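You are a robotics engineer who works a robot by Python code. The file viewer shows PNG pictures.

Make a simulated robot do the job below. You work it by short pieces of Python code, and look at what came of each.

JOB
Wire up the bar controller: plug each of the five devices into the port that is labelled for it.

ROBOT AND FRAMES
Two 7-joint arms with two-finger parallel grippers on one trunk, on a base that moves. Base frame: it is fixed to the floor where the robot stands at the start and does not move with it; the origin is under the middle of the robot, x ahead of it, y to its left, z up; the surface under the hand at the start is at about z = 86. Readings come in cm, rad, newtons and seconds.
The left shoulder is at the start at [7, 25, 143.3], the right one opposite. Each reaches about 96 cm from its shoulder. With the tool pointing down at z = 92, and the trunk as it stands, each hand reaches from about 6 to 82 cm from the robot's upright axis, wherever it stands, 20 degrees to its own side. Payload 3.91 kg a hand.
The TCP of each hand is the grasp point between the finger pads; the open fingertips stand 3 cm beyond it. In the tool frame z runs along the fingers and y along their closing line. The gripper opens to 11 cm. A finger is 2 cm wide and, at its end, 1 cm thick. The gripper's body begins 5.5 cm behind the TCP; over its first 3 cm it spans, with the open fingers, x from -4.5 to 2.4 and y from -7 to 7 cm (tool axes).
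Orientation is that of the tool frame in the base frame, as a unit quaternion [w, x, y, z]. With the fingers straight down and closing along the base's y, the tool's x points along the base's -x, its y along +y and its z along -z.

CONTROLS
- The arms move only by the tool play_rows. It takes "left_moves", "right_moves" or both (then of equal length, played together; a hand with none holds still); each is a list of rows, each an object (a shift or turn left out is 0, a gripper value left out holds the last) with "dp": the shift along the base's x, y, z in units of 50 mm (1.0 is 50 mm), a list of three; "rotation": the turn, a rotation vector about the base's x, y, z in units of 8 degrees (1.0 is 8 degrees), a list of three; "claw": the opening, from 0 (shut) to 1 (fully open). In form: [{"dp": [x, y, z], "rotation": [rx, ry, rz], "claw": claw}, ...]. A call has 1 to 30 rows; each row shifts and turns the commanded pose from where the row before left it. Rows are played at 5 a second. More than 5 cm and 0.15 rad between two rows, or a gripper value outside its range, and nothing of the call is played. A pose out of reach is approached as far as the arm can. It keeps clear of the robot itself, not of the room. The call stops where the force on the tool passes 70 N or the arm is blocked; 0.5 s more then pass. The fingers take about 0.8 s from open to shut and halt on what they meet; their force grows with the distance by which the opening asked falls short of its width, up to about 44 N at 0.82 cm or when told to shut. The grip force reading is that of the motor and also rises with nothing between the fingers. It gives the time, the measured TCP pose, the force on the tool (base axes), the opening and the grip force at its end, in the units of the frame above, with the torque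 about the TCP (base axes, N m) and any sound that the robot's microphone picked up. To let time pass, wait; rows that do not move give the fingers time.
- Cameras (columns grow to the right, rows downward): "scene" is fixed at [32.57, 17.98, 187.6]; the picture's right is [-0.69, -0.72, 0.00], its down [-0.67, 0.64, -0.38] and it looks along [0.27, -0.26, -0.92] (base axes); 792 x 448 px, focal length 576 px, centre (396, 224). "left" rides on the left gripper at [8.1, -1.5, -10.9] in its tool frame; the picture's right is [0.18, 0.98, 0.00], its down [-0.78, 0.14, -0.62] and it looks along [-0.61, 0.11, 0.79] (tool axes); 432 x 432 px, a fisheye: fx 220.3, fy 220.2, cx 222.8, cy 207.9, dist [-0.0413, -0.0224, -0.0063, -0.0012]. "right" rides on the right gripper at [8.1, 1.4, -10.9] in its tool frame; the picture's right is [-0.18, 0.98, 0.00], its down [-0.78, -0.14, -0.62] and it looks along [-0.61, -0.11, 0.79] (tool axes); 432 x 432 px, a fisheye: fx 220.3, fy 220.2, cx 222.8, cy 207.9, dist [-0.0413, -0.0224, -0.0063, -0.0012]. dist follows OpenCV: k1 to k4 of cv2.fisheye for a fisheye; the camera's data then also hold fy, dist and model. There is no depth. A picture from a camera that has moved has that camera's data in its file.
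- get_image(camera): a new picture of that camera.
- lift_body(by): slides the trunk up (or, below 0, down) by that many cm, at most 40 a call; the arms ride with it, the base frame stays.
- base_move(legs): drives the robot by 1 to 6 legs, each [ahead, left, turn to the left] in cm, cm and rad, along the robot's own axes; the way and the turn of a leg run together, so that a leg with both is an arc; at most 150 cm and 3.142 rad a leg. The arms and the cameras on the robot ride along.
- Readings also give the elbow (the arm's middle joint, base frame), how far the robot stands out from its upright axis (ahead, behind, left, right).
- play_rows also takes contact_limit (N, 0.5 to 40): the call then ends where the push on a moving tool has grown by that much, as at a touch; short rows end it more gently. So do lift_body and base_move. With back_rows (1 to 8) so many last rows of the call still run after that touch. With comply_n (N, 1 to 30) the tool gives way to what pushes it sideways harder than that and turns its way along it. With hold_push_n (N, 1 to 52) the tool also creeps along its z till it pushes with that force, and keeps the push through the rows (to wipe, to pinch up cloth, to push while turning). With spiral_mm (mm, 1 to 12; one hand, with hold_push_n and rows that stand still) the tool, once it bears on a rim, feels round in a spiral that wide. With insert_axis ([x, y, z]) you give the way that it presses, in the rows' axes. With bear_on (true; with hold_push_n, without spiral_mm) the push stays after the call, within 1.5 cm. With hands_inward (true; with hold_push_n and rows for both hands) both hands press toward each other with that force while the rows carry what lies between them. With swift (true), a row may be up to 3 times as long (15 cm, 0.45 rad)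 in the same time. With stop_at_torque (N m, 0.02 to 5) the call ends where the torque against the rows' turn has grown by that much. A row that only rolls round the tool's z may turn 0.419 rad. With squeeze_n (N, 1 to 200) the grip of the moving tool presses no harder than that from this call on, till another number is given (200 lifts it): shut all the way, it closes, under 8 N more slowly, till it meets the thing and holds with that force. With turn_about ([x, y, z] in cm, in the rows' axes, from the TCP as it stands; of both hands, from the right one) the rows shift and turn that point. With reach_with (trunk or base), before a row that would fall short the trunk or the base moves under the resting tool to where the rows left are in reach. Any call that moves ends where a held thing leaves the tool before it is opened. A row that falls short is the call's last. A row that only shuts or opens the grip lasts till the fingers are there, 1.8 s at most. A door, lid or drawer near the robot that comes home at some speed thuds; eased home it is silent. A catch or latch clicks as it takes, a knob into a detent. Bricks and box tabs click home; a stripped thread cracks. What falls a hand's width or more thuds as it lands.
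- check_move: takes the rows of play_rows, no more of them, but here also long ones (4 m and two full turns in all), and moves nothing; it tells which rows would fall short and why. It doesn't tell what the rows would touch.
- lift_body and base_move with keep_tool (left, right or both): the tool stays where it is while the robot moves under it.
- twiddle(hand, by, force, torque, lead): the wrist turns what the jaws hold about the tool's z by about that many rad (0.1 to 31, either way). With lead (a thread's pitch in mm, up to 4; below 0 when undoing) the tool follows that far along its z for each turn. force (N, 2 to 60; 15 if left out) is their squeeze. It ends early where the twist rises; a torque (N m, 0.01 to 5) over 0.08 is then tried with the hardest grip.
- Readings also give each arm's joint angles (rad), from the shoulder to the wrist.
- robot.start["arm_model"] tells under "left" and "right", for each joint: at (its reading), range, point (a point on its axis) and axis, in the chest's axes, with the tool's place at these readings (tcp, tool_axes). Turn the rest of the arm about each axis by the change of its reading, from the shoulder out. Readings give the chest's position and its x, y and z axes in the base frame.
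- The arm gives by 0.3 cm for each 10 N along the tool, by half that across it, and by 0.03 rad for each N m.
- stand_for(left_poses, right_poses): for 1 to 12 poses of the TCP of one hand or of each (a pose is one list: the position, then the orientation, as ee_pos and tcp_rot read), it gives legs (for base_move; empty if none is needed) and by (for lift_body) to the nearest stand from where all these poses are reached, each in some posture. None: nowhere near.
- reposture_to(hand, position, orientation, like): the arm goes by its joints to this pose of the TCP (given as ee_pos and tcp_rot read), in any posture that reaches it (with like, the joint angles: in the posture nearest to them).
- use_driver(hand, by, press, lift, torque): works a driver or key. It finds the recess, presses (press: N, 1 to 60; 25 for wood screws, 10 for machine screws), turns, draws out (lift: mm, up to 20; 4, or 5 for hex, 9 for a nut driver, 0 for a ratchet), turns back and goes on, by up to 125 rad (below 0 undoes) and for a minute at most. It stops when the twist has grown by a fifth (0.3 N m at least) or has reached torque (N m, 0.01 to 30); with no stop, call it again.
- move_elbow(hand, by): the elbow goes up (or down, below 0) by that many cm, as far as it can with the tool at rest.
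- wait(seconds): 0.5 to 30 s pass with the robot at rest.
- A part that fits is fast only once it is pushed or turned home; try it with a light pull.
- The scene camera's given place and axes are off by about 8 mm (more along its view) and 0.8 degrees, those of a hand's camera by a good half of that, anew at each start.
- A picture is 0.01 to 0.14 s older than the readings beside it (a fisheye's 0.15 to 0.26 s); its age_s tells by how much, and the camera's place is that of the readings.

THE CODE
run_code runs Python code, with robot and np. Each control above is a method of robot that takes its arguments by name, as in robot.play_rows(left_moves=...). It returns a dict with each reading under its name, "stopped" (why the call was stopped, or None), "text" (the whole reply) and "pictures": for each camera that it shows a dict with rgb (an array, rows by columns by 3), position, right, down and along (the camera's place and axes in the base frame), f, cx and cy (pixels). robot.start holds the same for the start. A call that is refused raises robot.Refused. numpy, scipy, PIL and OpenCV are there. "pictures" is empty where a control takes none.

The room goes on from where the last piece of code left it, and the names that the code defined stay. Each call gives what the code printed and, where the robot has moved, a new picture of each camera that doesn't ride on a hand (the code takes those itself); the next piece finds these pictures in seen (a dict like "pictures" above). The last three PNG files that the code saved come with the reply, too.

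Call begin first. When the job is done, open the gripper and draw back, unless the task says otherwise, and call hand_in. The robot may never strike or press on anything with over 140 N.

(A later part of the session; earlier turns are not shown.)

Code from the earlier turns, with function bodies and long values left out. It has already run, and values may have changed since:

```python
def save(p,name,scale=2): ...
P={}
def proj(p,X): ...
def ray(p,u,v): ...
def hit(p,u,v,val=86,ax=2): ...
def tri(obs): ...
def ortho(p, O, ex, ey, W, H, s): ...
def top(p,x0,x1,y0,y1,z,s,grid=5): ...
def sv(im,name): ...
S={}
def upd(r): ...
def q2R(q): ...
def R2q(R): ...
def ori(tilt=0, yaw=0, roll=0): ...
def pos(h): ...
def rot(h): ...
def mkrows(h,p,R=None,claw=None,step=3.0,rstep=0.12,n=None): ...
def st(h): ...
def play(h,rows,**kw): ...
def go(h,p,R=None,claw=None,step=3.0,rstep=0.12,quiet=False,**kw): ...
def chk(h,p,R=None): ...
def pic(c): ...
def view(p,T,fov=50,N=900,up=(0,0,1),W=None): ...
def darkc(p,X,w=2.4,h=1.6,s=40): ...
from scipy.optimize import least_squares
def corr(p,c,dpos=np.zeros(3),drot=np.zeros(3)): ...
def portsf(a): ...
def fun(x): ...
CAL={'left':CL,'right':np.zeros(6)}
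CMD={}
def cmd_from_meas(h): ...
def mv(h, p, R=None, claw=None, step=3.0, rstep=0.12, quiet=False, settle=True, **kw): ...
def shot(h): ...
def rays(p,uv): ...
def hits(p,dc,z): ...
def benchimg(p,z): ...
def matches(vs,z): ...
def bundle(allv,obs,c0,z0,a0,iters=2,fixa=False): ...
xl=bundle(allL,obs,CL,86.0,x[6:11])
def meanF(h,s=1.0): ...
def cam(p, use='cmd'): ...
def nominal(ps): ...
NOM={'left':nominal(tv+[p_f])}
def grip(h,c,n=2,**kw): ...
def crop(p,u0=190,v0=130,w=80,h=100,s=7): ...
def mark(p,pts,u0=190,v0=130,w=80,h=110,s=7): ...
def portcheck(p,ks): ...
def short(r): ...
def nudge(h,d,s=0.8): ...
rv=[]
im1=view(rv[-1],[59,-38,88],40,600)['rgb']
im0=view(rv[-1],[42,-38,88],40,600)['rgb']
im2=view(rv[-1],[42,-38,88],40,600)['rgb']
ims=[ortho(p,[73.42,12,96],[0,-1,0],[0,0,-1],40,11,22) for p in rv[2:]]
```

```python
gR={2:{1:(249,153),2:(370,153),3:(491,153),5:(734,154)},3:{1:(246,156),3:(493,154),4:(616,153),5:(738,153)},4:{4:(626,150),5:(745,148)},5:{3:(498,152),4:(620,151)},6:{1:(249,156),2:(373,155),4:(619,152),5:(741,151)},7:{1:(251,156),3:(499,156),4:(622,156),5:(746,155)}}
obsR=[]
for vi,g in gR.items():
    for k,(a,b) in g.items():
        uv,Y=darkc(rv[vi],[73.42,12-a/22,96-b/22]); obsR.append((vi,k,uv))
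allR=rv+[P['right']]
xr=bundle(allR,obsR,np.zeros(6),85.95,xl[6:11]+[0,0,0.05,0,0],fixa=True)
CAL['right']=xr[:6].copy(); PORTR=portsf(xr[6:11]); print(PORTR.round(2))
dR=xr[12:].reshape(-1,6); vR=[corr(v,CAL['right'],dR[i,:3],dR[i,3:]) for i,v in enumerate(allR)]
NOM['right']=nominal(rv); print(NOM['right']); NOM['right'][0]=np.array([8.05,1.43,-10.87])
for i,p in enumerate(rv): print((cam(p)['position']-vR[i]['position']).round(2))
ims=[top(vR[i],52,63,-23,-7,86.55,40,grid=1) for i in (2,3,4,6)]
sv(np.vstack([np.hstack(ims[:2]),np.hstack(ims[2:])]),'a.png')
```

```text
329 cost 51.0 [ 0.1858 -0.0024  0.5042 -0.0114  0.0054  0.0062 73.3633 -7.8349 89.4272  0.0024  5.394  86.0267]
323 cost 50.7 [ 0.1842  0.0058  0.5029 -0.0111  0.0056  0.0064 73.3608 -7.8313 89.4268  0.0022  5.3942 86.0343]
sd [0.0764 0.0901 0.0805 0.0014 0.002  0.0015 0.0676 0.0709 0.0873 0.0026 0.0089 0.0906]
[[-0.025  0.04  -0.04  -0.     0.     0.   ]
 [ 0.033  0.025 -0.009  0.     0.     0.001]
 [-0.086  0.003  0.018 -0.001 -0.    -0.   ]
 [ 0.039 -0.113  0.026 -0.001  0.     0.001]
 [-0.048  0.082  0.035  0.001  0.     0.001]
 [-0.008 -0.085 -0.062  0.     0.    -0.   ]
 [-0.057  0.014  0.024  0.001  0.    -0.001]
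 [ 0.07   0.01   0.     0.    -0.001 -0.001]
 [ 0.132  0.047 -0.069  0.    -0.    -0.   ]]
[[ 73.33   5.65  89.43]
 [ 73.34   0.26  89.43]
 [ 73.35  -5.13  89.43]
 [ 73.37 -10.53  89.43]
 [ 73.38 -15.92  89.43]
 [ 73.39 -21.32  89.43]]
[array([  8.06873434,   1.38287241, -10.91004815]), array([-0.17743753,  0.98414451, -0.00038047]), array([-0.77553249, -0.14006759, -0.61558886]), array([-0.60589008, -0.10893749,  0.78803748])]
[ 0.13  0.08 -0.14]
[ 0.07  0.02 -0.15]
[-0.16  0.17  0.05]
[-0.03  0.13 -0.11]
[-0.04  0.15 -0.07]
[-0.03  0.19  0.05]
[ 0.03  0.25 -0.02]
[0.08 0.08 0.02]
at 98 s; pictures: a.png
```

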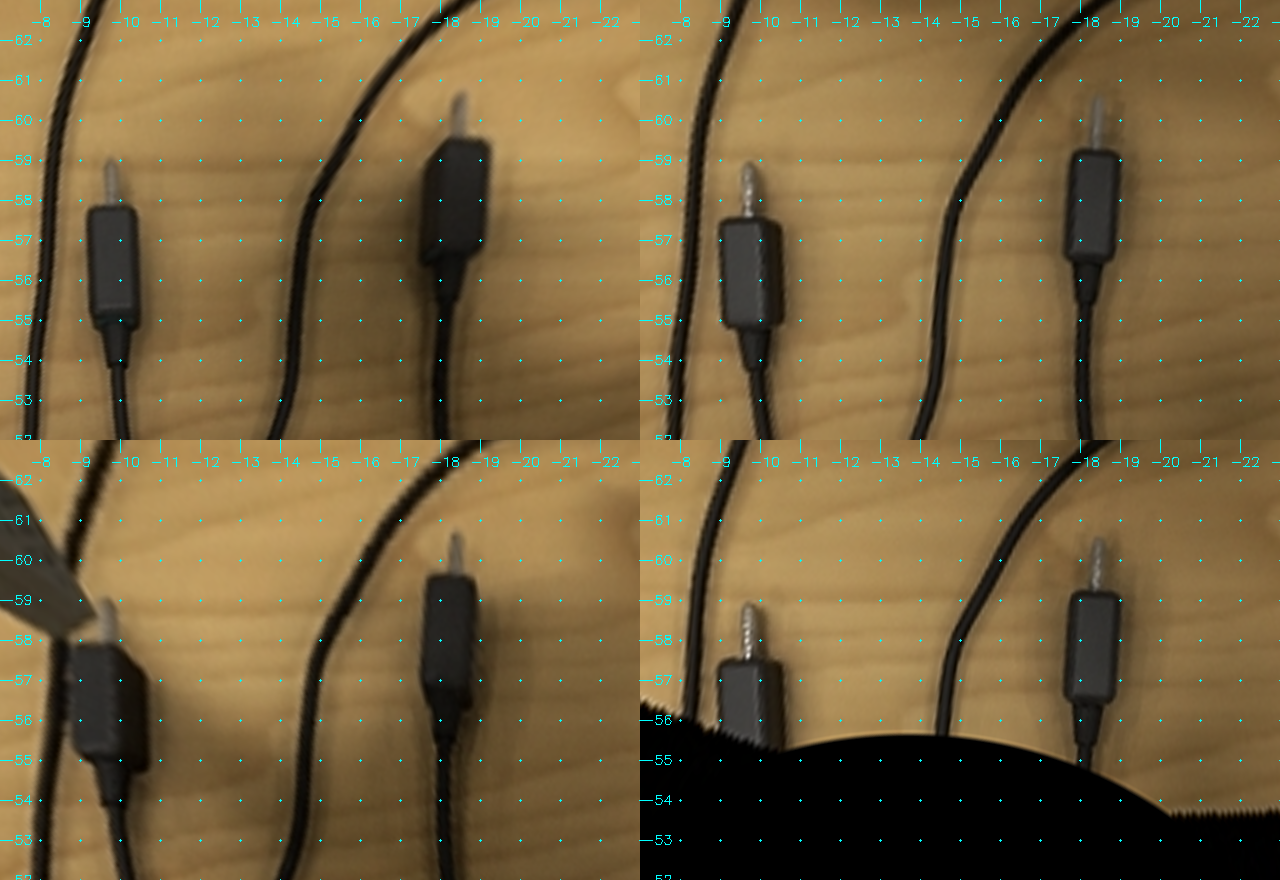

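```python
CMD['right'][0]=CMD['right'][0]+[0,-0.15,0]
mv('right',[57.18,-18.27,92.5],ori(10,-3.2),claw=0.27)
mv('right',[57.18,-18.27,89.8],step=1.0,quiet=True)
mv('right',[57.18,-18.27,89.3],step=0.15,contact_limit=3)
p=shot('right'); save(p,'a.png'); print(meanF('right'))
sv(top(cam(p),53,63,-23,-13,86.65,70,grid=1),'b.png')
```

```text
right t 99.0 pos [57.21, -18.14, 92.35] tilt/roll/yaw [ 9.87 -0.09 -3.  ] F [0.7, 0.4, 0.5] M [0.02, 0.01, -0.01] w 2.98 gf 0.1 stop None
   meas-cmd [ 0.03  0.13 -0.15] [-0.08  0.13  0.2 ] elbow [18.48, -28.67, 105.2] out [60.7, 29.0, 57.5, 35.2]
right t 101.1 pos [57.13, -18.15, 89.33] tilt/roll/yaw [ 9.65 -0.31 -3.13] F [-0.2, 0.4, -0.6] M [0.02, 0.01, 0.01] w 2.98 gf 0.0 stop None
   meas-cmd [-0.05  0.12  0.03] [-0.29  0.37  0.07] elbow [17.98, -28.57, 104.81] out [60.7, 29.0, 57.5, 35.0]
[0.33 0.02 0.2 ]
at 103 s; pictures: scene, a.png, b.png
```

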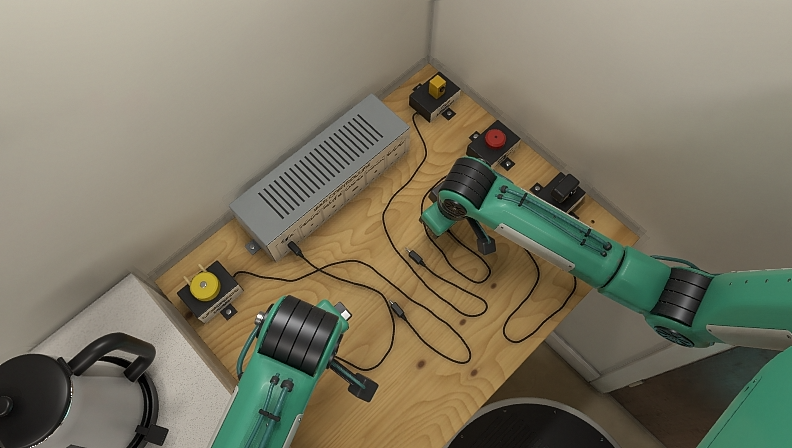

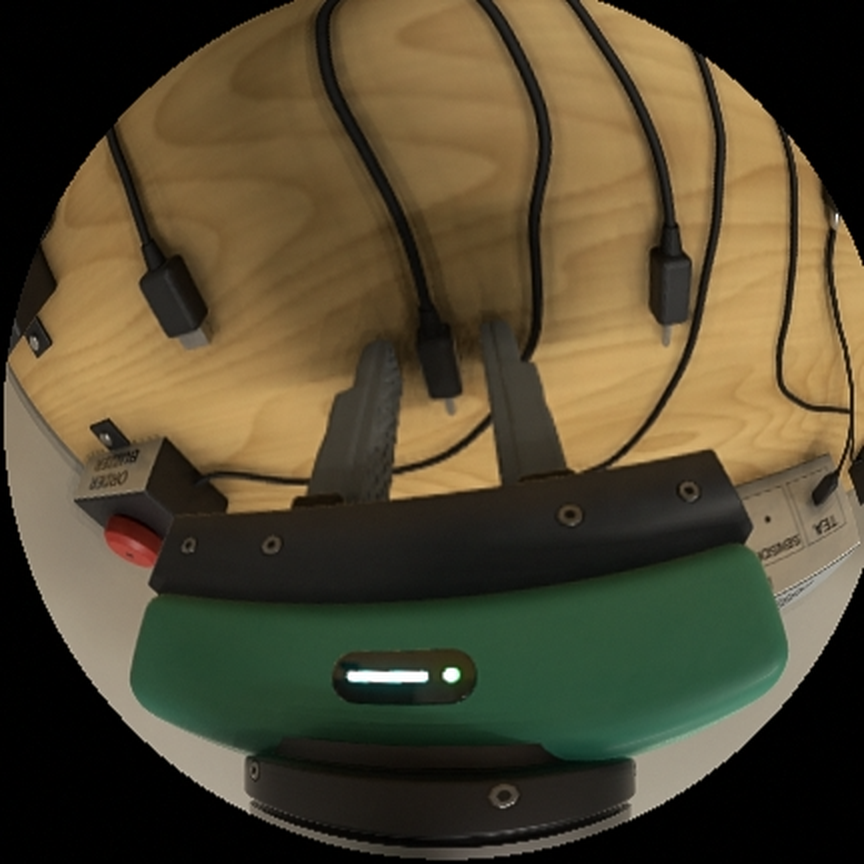

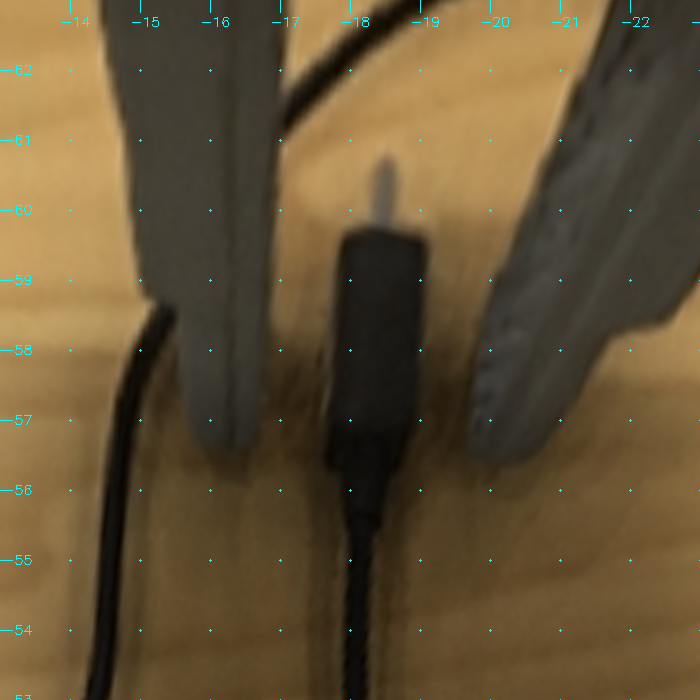

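```python
grip('right',0.16); grip('right',0,3)
g0=shot('right')
mv('right',[57.18,-18.27,92.3],ori(10,0),step=1.0)
g1=shot('right')
PORT=PORTR.copy()
TIP=np.array([3.45,0,-2.67])
mv('right',[68.3,-21.3,92.09],ori(10,0),step=1.5)
a2=shot('right'); print(meanF('right')); portcheck(a2,[2,3,4])
sv(np.hstack([mark(q,[(PORT[5],(255,0,0)),(q['cmd'][0]+TIP,(0,255,0))],u0=183) for q in (g0,g1,a2)]),'a.png'); save(a2,'b.png')
```

```text
right t 103.4 pos [57.19, -18.23, 89.33] tilt/roll/yaw [ 9.76 -0.3  -3.25] F [-0.1, -0.8, 0.8] M [-0.01, 0.01, -0.01] w 1.79 gf 0.0 stop None
right t 104.4 pos [57.17, -18.22, 89.32] tilt/roll/yaw [ 9.76 -0.09 -3.  ] F [0.6, -1.7, 1.1] M [-0.02, -0.01, -0.03] w 1.19 gf 44.0 stop None
right t 105.9 pos [57.21, -18.17, 92.25] tilt/roll/yaw [ 9.76 -0.01  0.11] F [0.2, -0.8, -1.0] M [-0.01, -0.01, 0.01] w 1.19 gf 43.2 stop None
   meas-cmd [ 0.03  0.1  -0.05] [-0.01  0.24  0.11] elbow [18.99, -29.43, 105.32] out [60.7, 29.0, 57.5, 36.3]
right t 108.5 pos [68.54, -21.09, 91.97] tilt/roll/yaw [ 9.76 -0.01  0.11] F [0.3, 0.5, -0.2] M [0.02, 0.03, 0.02] w 1.19 gf 44.3 stop None
   meas-cmd [ 0.24  0.21 -0.12] [-0.01  0.24  0.11] elbow [28.73, -28.53, 109.77] out [71.9, 29.0, 57.6, 35.5]
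[-0.09 -0.08  0.09]
WATER [ 0.   -0.04  0.1 ]
CAMERA [ 0.   -0.03  0.07]
LEMONADE [ 0.   -0.03  0.05]
at 110 s; pictures: scene, a.png, b.png
```

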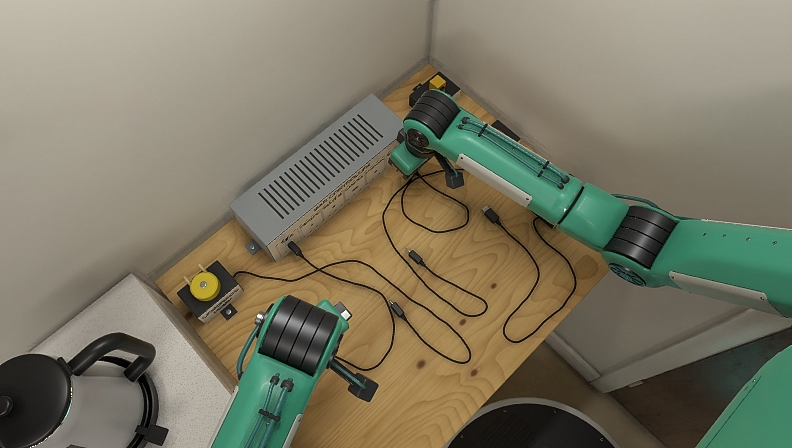

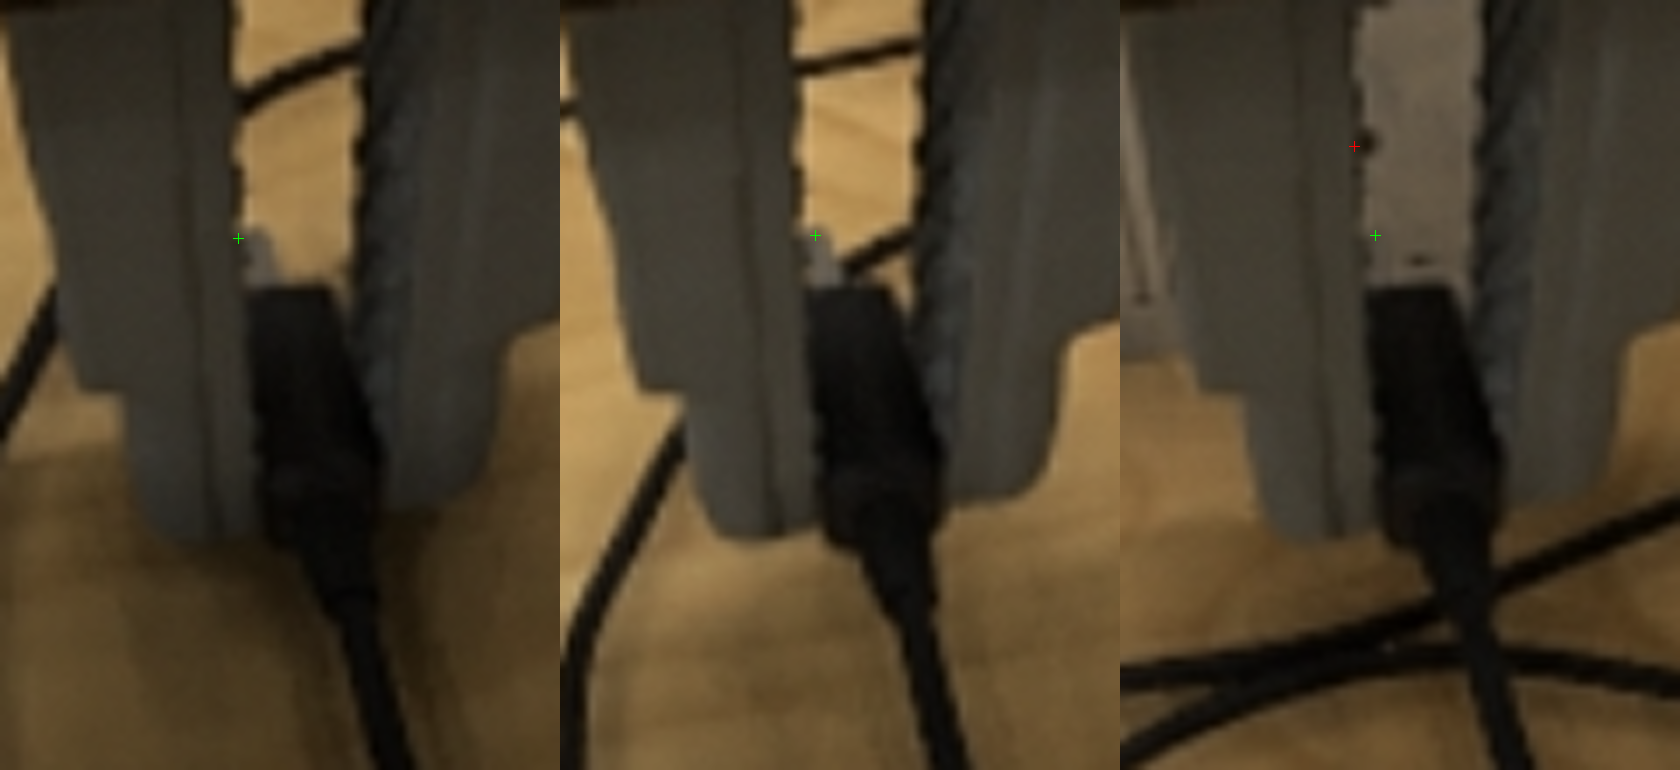

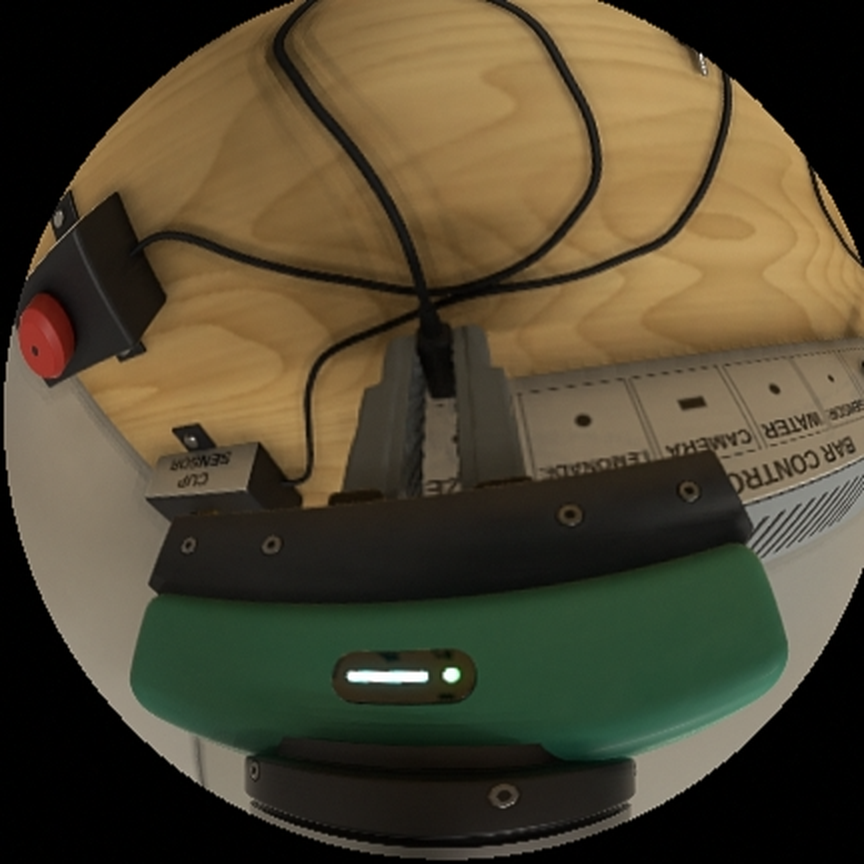

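```python
mv('right',[69.4,-21.39,92.12],step=0.5,quiet=True)
r=mv('right',[71.2,-21.39,92.12],step=0.1,contact_limit=4); short(r)
print(meanF('right'))
a3=shot('right'); portcheck(a3,[3,4])
sv(np.hstack([mark(q,[(PORT[5],(255,0,0)),(q['cmd'][0]+TIP,(0,255,0))],u0=183) for q in (a2,a3)]),'a.png')
```

```text
t: 114.0
left_ee_pos: [52.24, 16.38, 108.15]
left_tcp_rot: [0.086, 0.001, 0.996, -0.004]
left_ft_force: [-0.1, -0.4, -0.1]
left_moment: [0.0, 0.01, 0.03]
left_gripper_width: 10.97
left_grip_force: 0.1
left_joint angles: [0.909, 0.709, -1.218, 1.988, 0.925, -1.588, 1.155]
left_elbow: [32.49, 49.4, 124.34]
right_ee_pos: [70.58, -21.29, 92.03]
right_tcp_rot: [0.085, -0.002, 0.996, 0.0]
right_ft_force
right t 114.0 pos [70.58, -21.29, 92.03] tilt/roll/yaw [ 9.76 -0.02  0.23] F [-0.8, 1.0, 1.0] M [0.03, 0.01, 0.02] w 1.19 gf 43.7 stop stopped in row 14 (right hand): the force on the tool changed by as much as was asked; the commanded pose now lies on the row's line, as far along as the tool got
   meas-cmd [0. 0. 0.] [0. 0. 0.] elbow [30.63, -28.12, 110.86] out [74.0, 29.0, 57.6, 35.0]
t: 114.0
right joints allow a turn about the tool's z of: [2.618, -3.665]
stopped in row 14 (right hand): the force on the tool changed by as much as was asked; the commanded pose now lies on the row's line, as far along as the tool got
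[-0.31  1.99 -1.48]
CAMERA [ 0.   -0.08  0.17]
LEMONADE [ 0.   -0.    0.16]
at 116 s; pictures: scene, a.png
```

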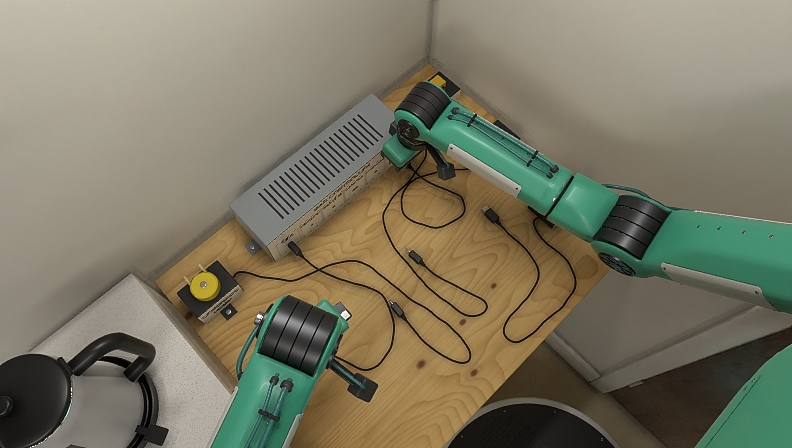

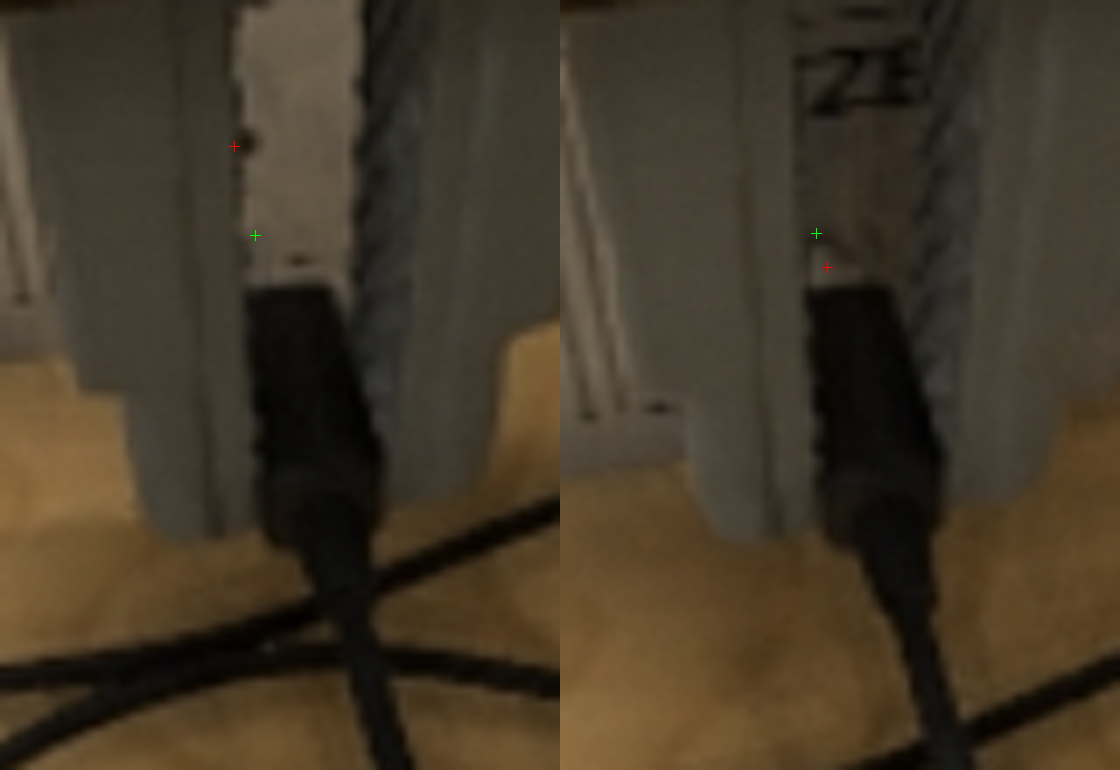

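```python
nudge('right',[0,0.04,-0.02])
def pushin(h,maxd,fmax=15,d=0.15):
    tot=0
    while tot<maxd:
        r=mv(h,CMD[h][0]+[d,0,0],quiet=True); tot+=d
        heard=[l for l in r['text'].split('\n') if 'heard' in l]
        r=upd(robot.wait(seconds=0.5)); heard+=[l for l in r['text'].split('\n') if 'heard' in l]
        F=np.array(r[h+'_mean force']); print(round(tot,2),pos(h),F,S[h+'_moment'],heard)
        if F[0]<-fmax or np.abs(F[1:]).max()>10: break
pushin('right',1.6,12)
a4=shot('right')
sv(np.hstack([mark(q,[(PORT[5],(255,0,0))],u0=183) for q in (a3,a4)]),'a.png')
```

```text
[0, 0.04, -0.02] F [-1.52  1.66  0.02] pos [ 70.58 -21.29  92.03] M [0.06, 0.02, 0.0]
0.15 [ 70.62 -21.29  92.04] [-4.63  1.47  0.32] [0.01, 0.08, 0.05] []
0.3 [ 70.77 -21.24  92.  ] [-2.7   0.2  -1.99] [0.01, 0.13, 0.02] []
0.45 [ 70.98 -21.14  92.05] [-5.12  0.76 -0.05] [0.04, 0.15, 0.05] []
0.6 [ 70.89 -21.25  92.07] [-6.69 -0.42  0.65] [0.02, 0.17, 0.0] []
0.75 [ 70.94 -21.21  92.05] [-8.33  0.56  1.01] [0.02, 0.23, 0.03] []
0.9 [ 71.05 -21.2   92.12] [-11.59   0.33   1.15] [0.01, 0.26, 0.02] []
1.05 [ 71.52 -21.26  91.94] [-9.01  0.61  0.8 ] [0.0, 0.14, 0.01] ['heard: snap']
1.2 [ 71.43 -21.29  91.97] [-8.95  1.28  1.13] [0.02, 0.19, 0.03] []
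1.35 [ 71.44 -21.29  91.97] [-11.25   2.08   2.02] [0.06, 0.2, 0.01] []
1.5 [ 71.45 -21.28  91.98] [-15.95   1.26   2.03] [0.03, 0.26, 0.01] []
at 127 s; pictures: scene, a.png
```

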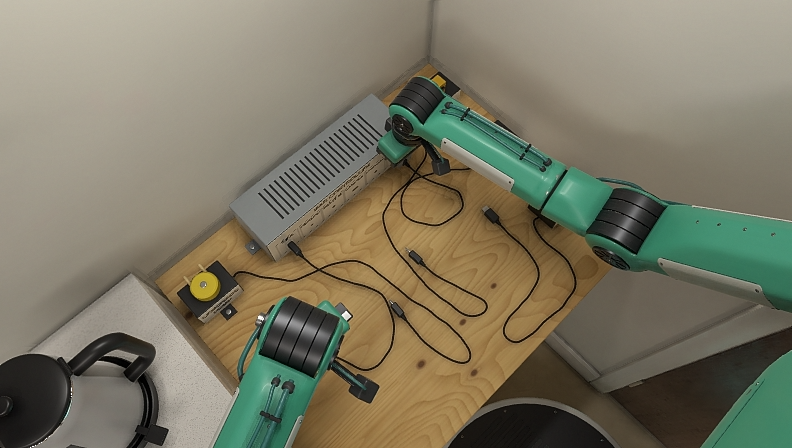

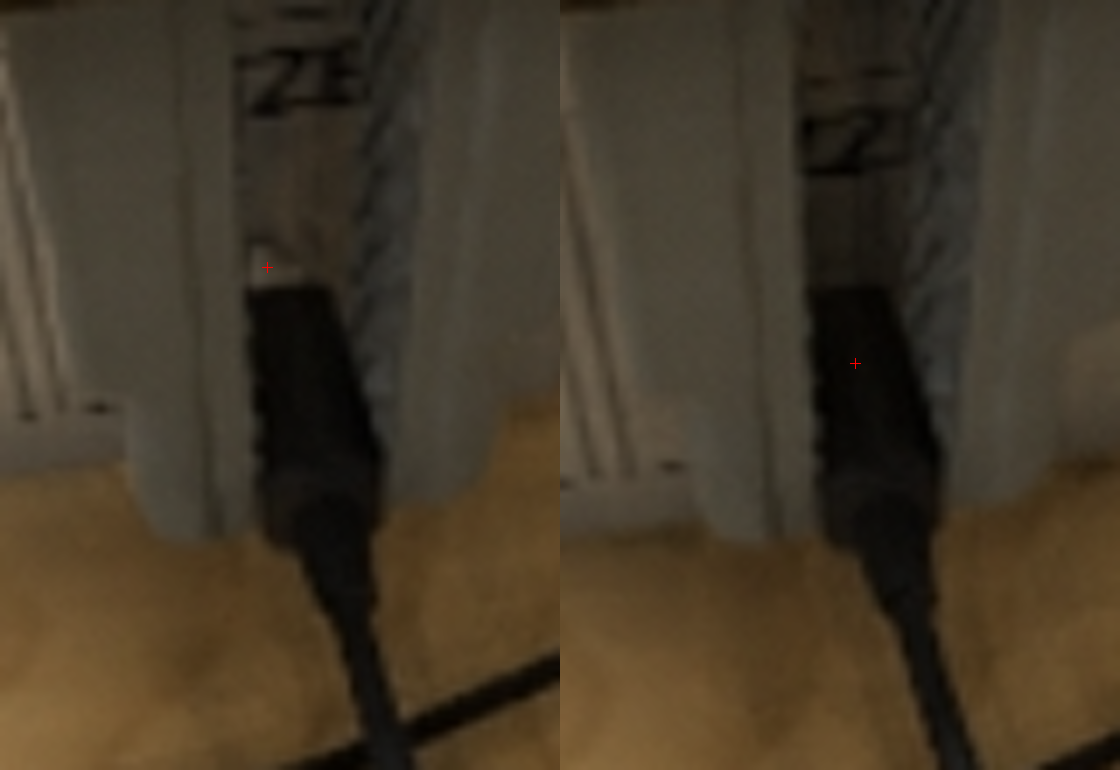

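```python
def release(h,pull=True,op=0.25):
    F=nudge(h,[-0.35,0,0])
    for i in range(8):
        if F[0]>1.2: break
        F=nudge(h,[-0.07,0,0],0.6)
    nudge(h,[0.3,0,0],0.6); nudge(h,[-0.2,0,0],0.6)
    grip(h,op,3)
    mv(h,CMD[h][0]+[-1.0,0,3.2],step=1.0)
release('right')
mv('right',[67,-17,95],ori(15,-30),claw=1.0)
b2=shot('right'); portcheck(b2,[2,3])
sv(view(cam(b2),PORT[5]-[1,0,0],35,700)['rgb'],'a.png')
save(b2,'b.png')
```

```text
[-0.35, 0, 0] F [-11.01   0.2    3.33] pos [ 71.44 -21.28  91.97] M [-0.01, 0.2, 0.0]
[-0.07, 0, 0] F [-6.92  0.1   1.93] pos [ 71.43 -21.28  91.96] M [0.02, 0.11, -0.01]
[-0.07, 0, 0] F [-4.44  1.54 -0.08] pos [ 71.43 -21.28  91.96] M [0.03, 0.12, 0.0]
[-0.07, 0, 0] F [-2.54  0.9  -0.59] pos [ 71.43 -21.28  91.95] M [0.01, 0.14, 0.0]
[-0.07, 0, 0] F [ 2.14  0.95 -0.47] pos [ 71.41 -21.28  91.95] M [-0.01, -0.02, 0.03]
[0.3, 0, 0] F [-2.78  1.83  0.87] pos [ 71.42 -21.29  91.95] M [0.06, 0.0, 0.02]
[-0.2, 0, 0] F [0.18 2.37 0.08] pos [ 71.42 -21.29  91.95] M [0.09, 0.03, 0.07]
right t 135.6 pos [71.5, -21.44, 91.98] tilt/roll/yaw [9.52 0.1  0.24] F [0.0, -0.1, -0.3] M [0.02, -0.02, -0.01] w 2.78 gf 0.1 stop None
right t 136.9 pos [70.48, -21.28, 95.21] tilt/roll/yaw [9.52 0.1  0.24] F [-0.4, 0.3, -0.2] M [-0.02, 0.02, 0.03] w 2.78 gf 0.1 stop None
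   meas-cmd [-0.07 -0.03 -0.  ] [0.11 0.24 0.01] elbow [30.56, -28.43, 111.33] out [73.9, 29.0, 57.6, 35.3]
right t 138.4 pos [67.03, -17.07, 94.95] tilt/roll/yaw [ 15.25  -0.07 -30.07] F [-0.3, 0.7, 0.0] M [0.01, 0.01, -0.01] w 10.94 gf 0.1 stop None
   meas-cmd [ 0.03 -0.07 -0.05] [-0.19 -0.19 -0.07] elbow [26.67, -23.61, 108.5] out [71.7, 29.0, 57.6, 30.9]
WATER [0.   0.03 0.16]
CAMERA [0.   0.06 0.14]
at 139 s; pictures: scene, a.png, b.png
```

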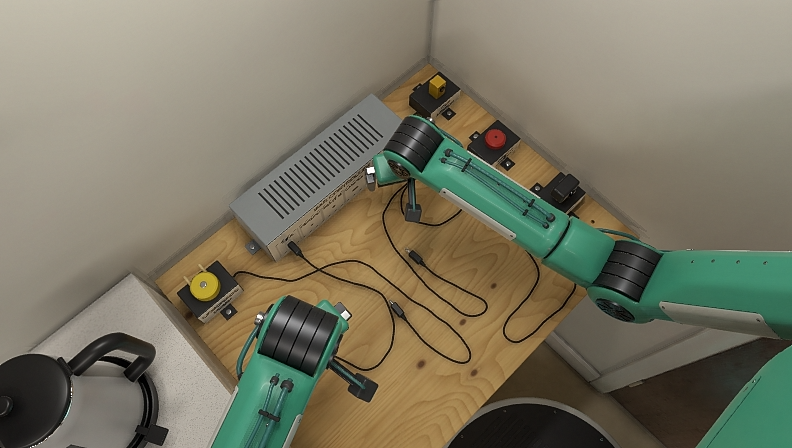

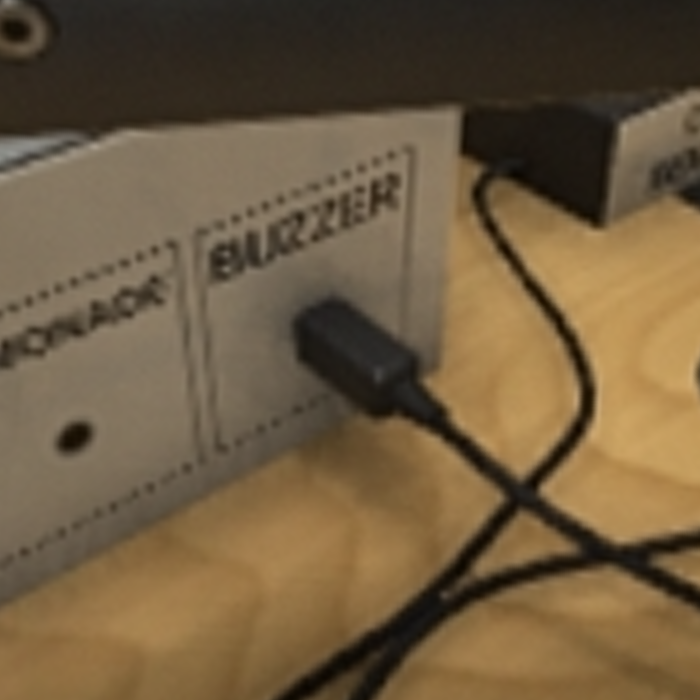

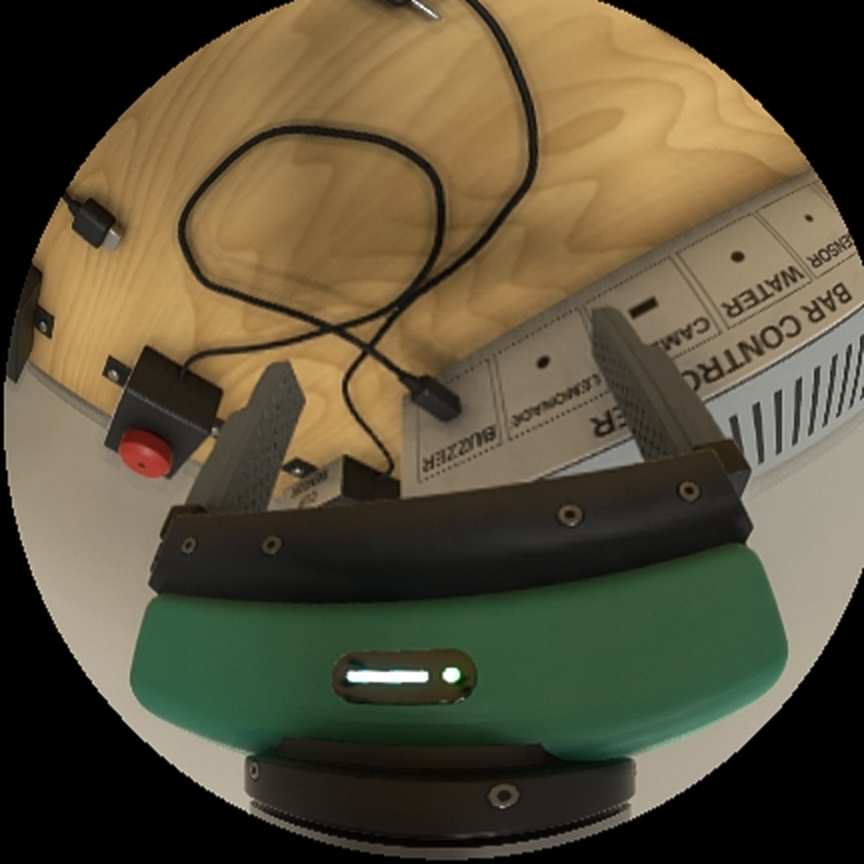

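```python
def refit(p,ks,apply=True):
    q=cam(p); ob=[(k,darkc(q,PORT[k])[0]) for k in ks]
    def f(t):
        b=dict(q); b['position']=q['position']+t
        return np.r_[np.concatenate([(proj(b,PORT[k])-uv)/0.25 for k,uv in ob]),t/0.15]
    s=least_squares(f,np.zeros(3)); print('offset',s.x.round(2),'cost',round(s.cost,1))
    if apply: CMD[p['hand']][0]=CMD[p['hand']][0]+s.x
    return s.x
mv('right',[64,-9,94],ori(10,0))
p=shot('right'); portcheck(p,[1,2,3]); save(p,'b.png')
sv(top(cam(p),48,66,-19,3,86.5,50,grid=1),'a.png')
```

```text
right t 140.4 pos [64.0, -8.98, 94.12] tilt/roll/yaw [10.1   0.02 -0.23] F [0.0, 1.0, -0.2] M [0.04, 0.0, -0.01] w 10.94 gf 0.1 stop None
   meas-cmd [0.   0.02 0.12] [ 0.02 -0.1  -0.23] elbow [26.31, -22.63, 108.26] out [67.4, 29.0, 57.6, 31.1]
SENSOR [0.   0.45 0.01]
WATER [ 0.    0.11 -0.02]
CAMERA [ 0.    0.15 -0.  ]
at 141 s; pictures: scene, b.png, a.png
```

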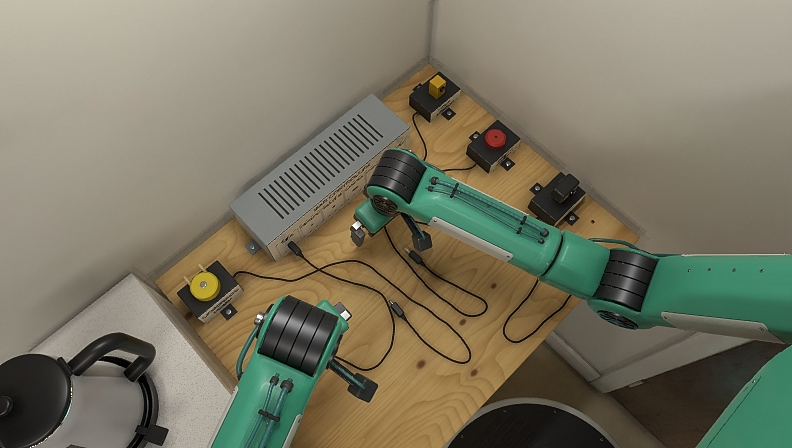

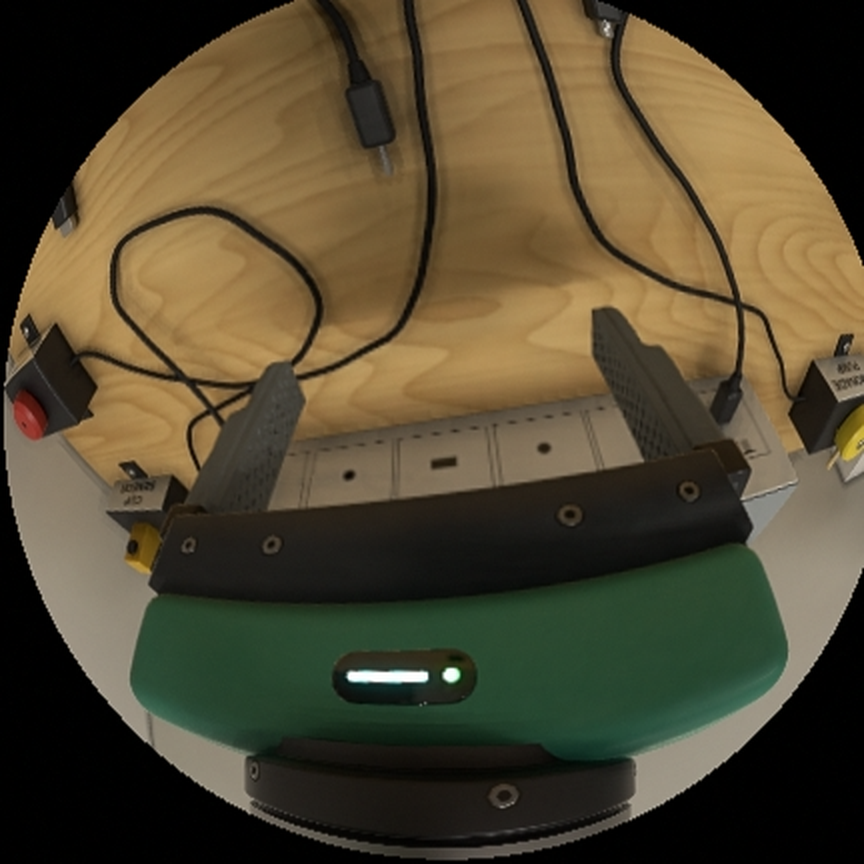

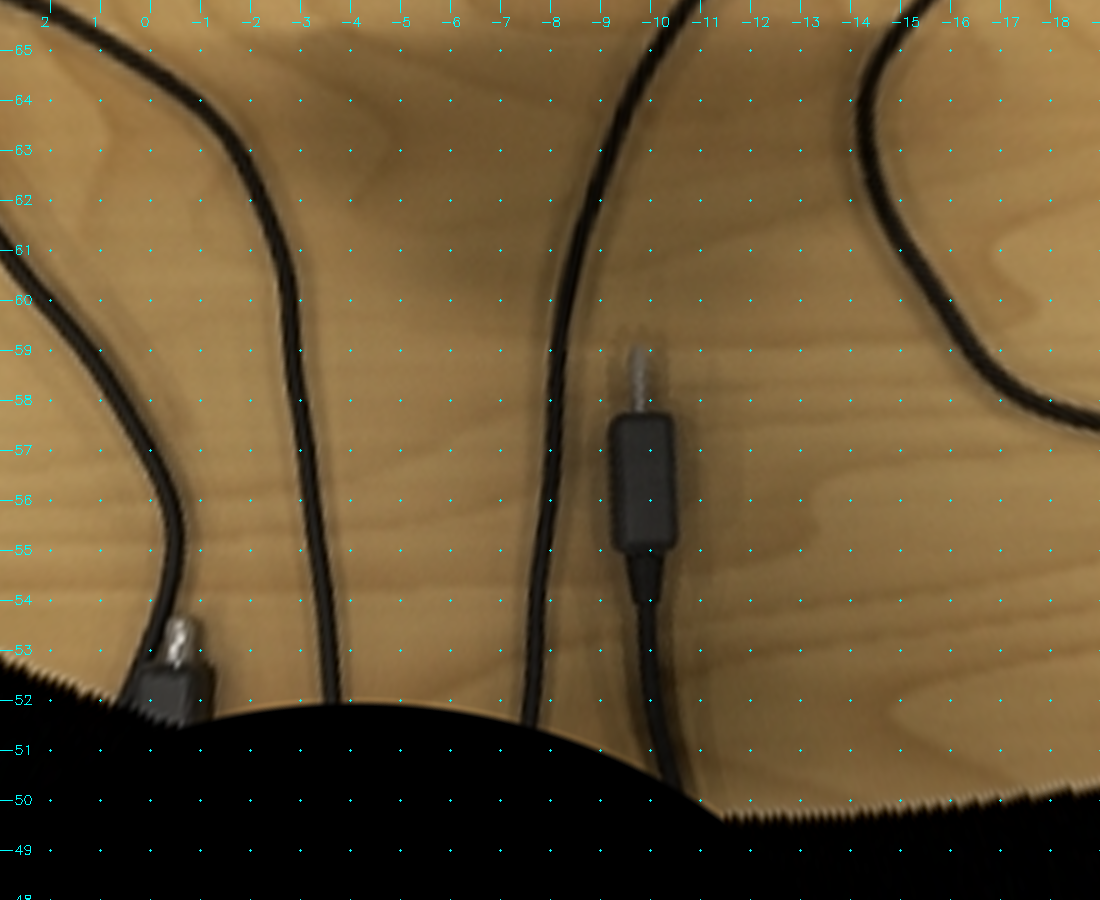

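```python
mv('right',[55.6,-9.88,92.5],ori(10,1.5),claw=0.22)
mv('right',[55.6,-9.88,90.1],step=1.0,quiet=True)
mv('right',[55.6,-9.88,89.6],step=0.15,contact_limit=3)
p=shot('right'); print(meanF('right'))
sv(top(cam(p),51,61,-15,-5,86.65,70,grid=1),'b.png')
```

```text
right t 142.1 pos [55.62, -9.74, 92.63] tilt/roll/yaw [10.1  -0.1   1.14] F [0.4, 0.1, 0.0] M [-0.01, 0.04, 0.03] w 2.43 gf 0.0 stop None
   meas-cmd [0.02 0.14 0.13] [-0.1  -0.1  -0.36] elbow [18.55, -24.81, 104.96] out [59.0, 29.0, 57.6, 31.6]
right t 144.1 pos [55.63, -9.89, 89.56] tilt/roll/yaw [10.1  -0.1   1.14] F [0.6, 0.4, 0.0] M [-0.04, -0.01, -0.01] w 2.43 gf 0.1 stop None
   meas-cmd [ 0.03 -0.01 -0.04] [-0.1  -0.1  -0.36] elbow [18.11, -24.9, 104.73] out [59.0, 29.0, 57.6, 31.6]
[-0.08  0.16 -0.26]
at 146 s; pictures: scene, b.png
```

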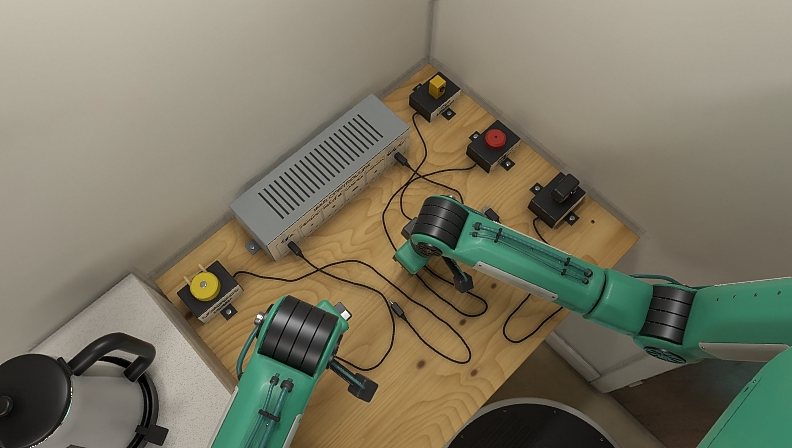

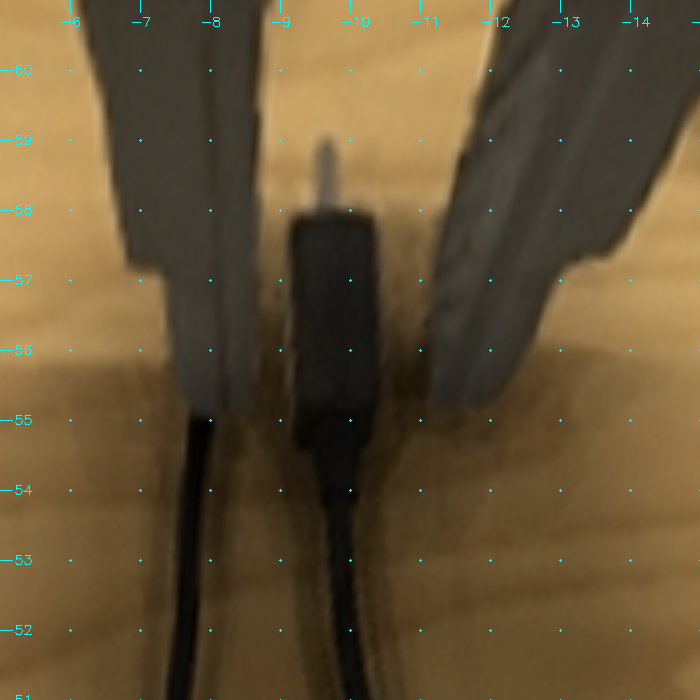

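```python
mv('right',[55.6,-9.78,89.65],quiet=True)
grip('right',0.15); grip('right',0,3)
mv('right',[55.6,-9.8,89.95],quiet=True)
mv('right',[55.6,-12.0,89.95],ori(10,0),step=0.7,quiet=True)
mv('right',[55.6,-12.0,89.65],quiet=True); print(meanF('right'))
grip('right',0.2,3)
mv('right',[55.6,-12.0,89.3],step=0.15,contact_limit=3)
p=shot('right'); print(meanF('right'))
sv(top(cam(p),51,61,-17,-7,86.65,70,grid=1),'b.png')
```

```text
right t 147.0 pos [55.52, -9.73, 89.69] tilt/roll/yaw [ 9.98 -0.1   1.14] F [0.5, 0.2, -0.4] M [0.02, 0.0, 0.03] w 1.63 gf 0.0 stop None
right t 148.0 pos [55.55, -9.72, 89.7] tilt/roll/yaw [ 9.98 -0.21  1.13] F [0.2, -0.1, 0.1] M [0.0, 0.0, 0.0] w 1.19 gf 44.0 stop None
[0.09 0.22 1.52]
right t 152.0 pos [55.57, -12.0, 89.62] tilt/roll/yaw [10.1   0.01 -0.11] F [-0.1, -0.1, -0.4] M [-0.01, 0.02, -0.03] w 2.17 gf 0.0 stop None
right t 152.9 pos [55.45, -12.05, 89.33] tilt/roll/yaw [10.1   0.01 -0.11] F [0.9, 0.7, -0.5] M [0.01, 0.0, -0.02] w 2.17 gf 0.0 stop None
   meas-cmd [-0.15 -0.05  0.03] [ 0.01 -0.1  -0.11] elbow [17.8, -25.93, 104.45] out [58.9, 29.0, 57.6, 32.7]
[-0.01  0.07  0.1 ]
at 154 s; pictures: scene, b.png
```

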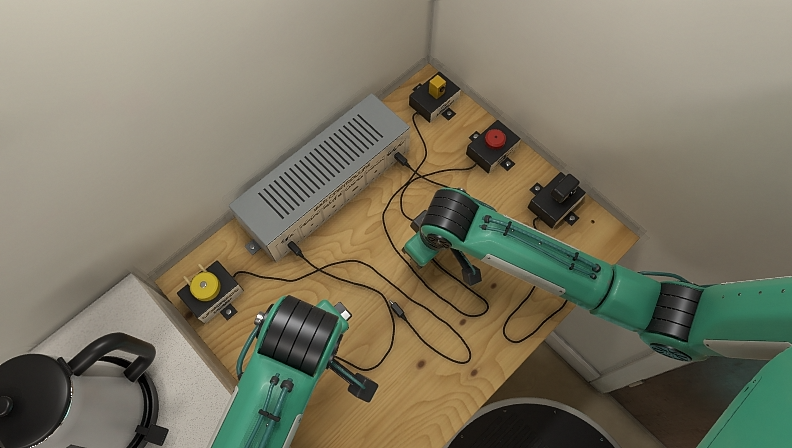

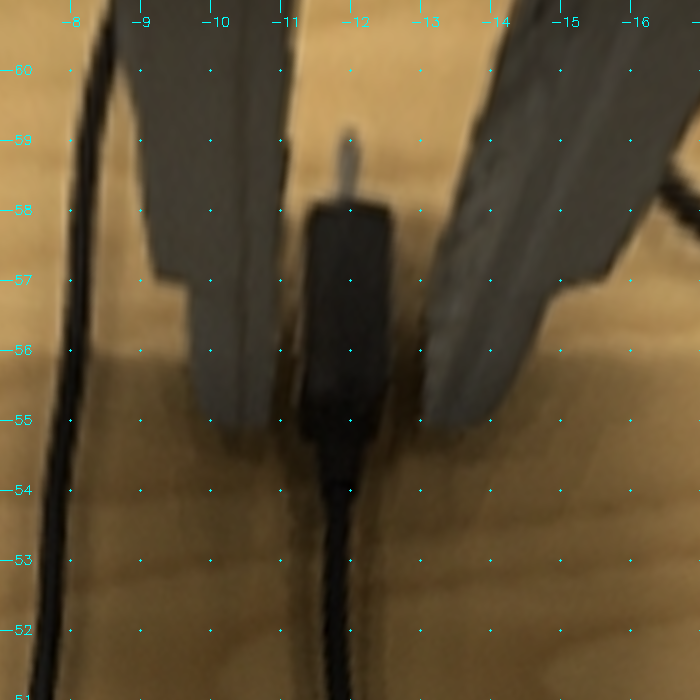

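```python
mv('left',[50,20,112],quiet=True)
grip('right',0.15); grip('right',0,3)
g0=shot('right')
mv('right',[55.6,-12,92.3],step=1.0,quiet=True)
chk('right',[70,0.26,92.1])
mv('right',[64,-8,92.6],step=1.5,quiet=True)
TIP=np.array([3.5,0,-2.67])
mv('right',[68.2,0.2,92.1],step=1.5)
a2=shot('right'); print(meanF('right')); portcheck(a2,[2,3,4])
sv(np.hstack([mark(q,[(PORT[1],(255,0,0)),(q['cmd'][0]+TIP,(0,255,0))],u0=183) for q in (g0,a2)]),'a.png'); save(a2,'b.png')
```

```text
right t 155.8 pos [55.36, -11.93, 89.4] tilt/roll/yaw [10.1  0.  -0. ] F [0.1, -0.3, -0.9] M [0.04, -0.03, 0.02] w 1.65 gf 0.0 stop None
right t 156.8 pos [55.41, -11.93, 89.41] tilt/roll/yaw [ 9.98  0.   -0.  ] F [0.3, -0.2, 0.0] M [-0.03, 0.0, -0.01] w 1.18 gf 44.1 stop None
every row is in reach
right t 162.2 pos [67.95, 0.27, 92.24] tilt/roll/yaw [ 9.98  0.   -0.  ] F [0.5, 0.9, -0.1] M [-0.01, 0.0, -0.05] w 1.18 gf 43.6 stop None
   meas-cmd [-0.25  0.07  0.14] [0.   0.02 0.  ] elbow [31.21, -16.17, 112.62] out [71.4, 29.0, 61.4, 31.8]
[-0.33  0.23 -0.25]
WATER [0.   0.63 0.08]
CAMERA [0.   0.31 0.12]
LEMONADE [0.   0.42 0.13]
at 164 s; pictures: scene, a.png, b.png
```

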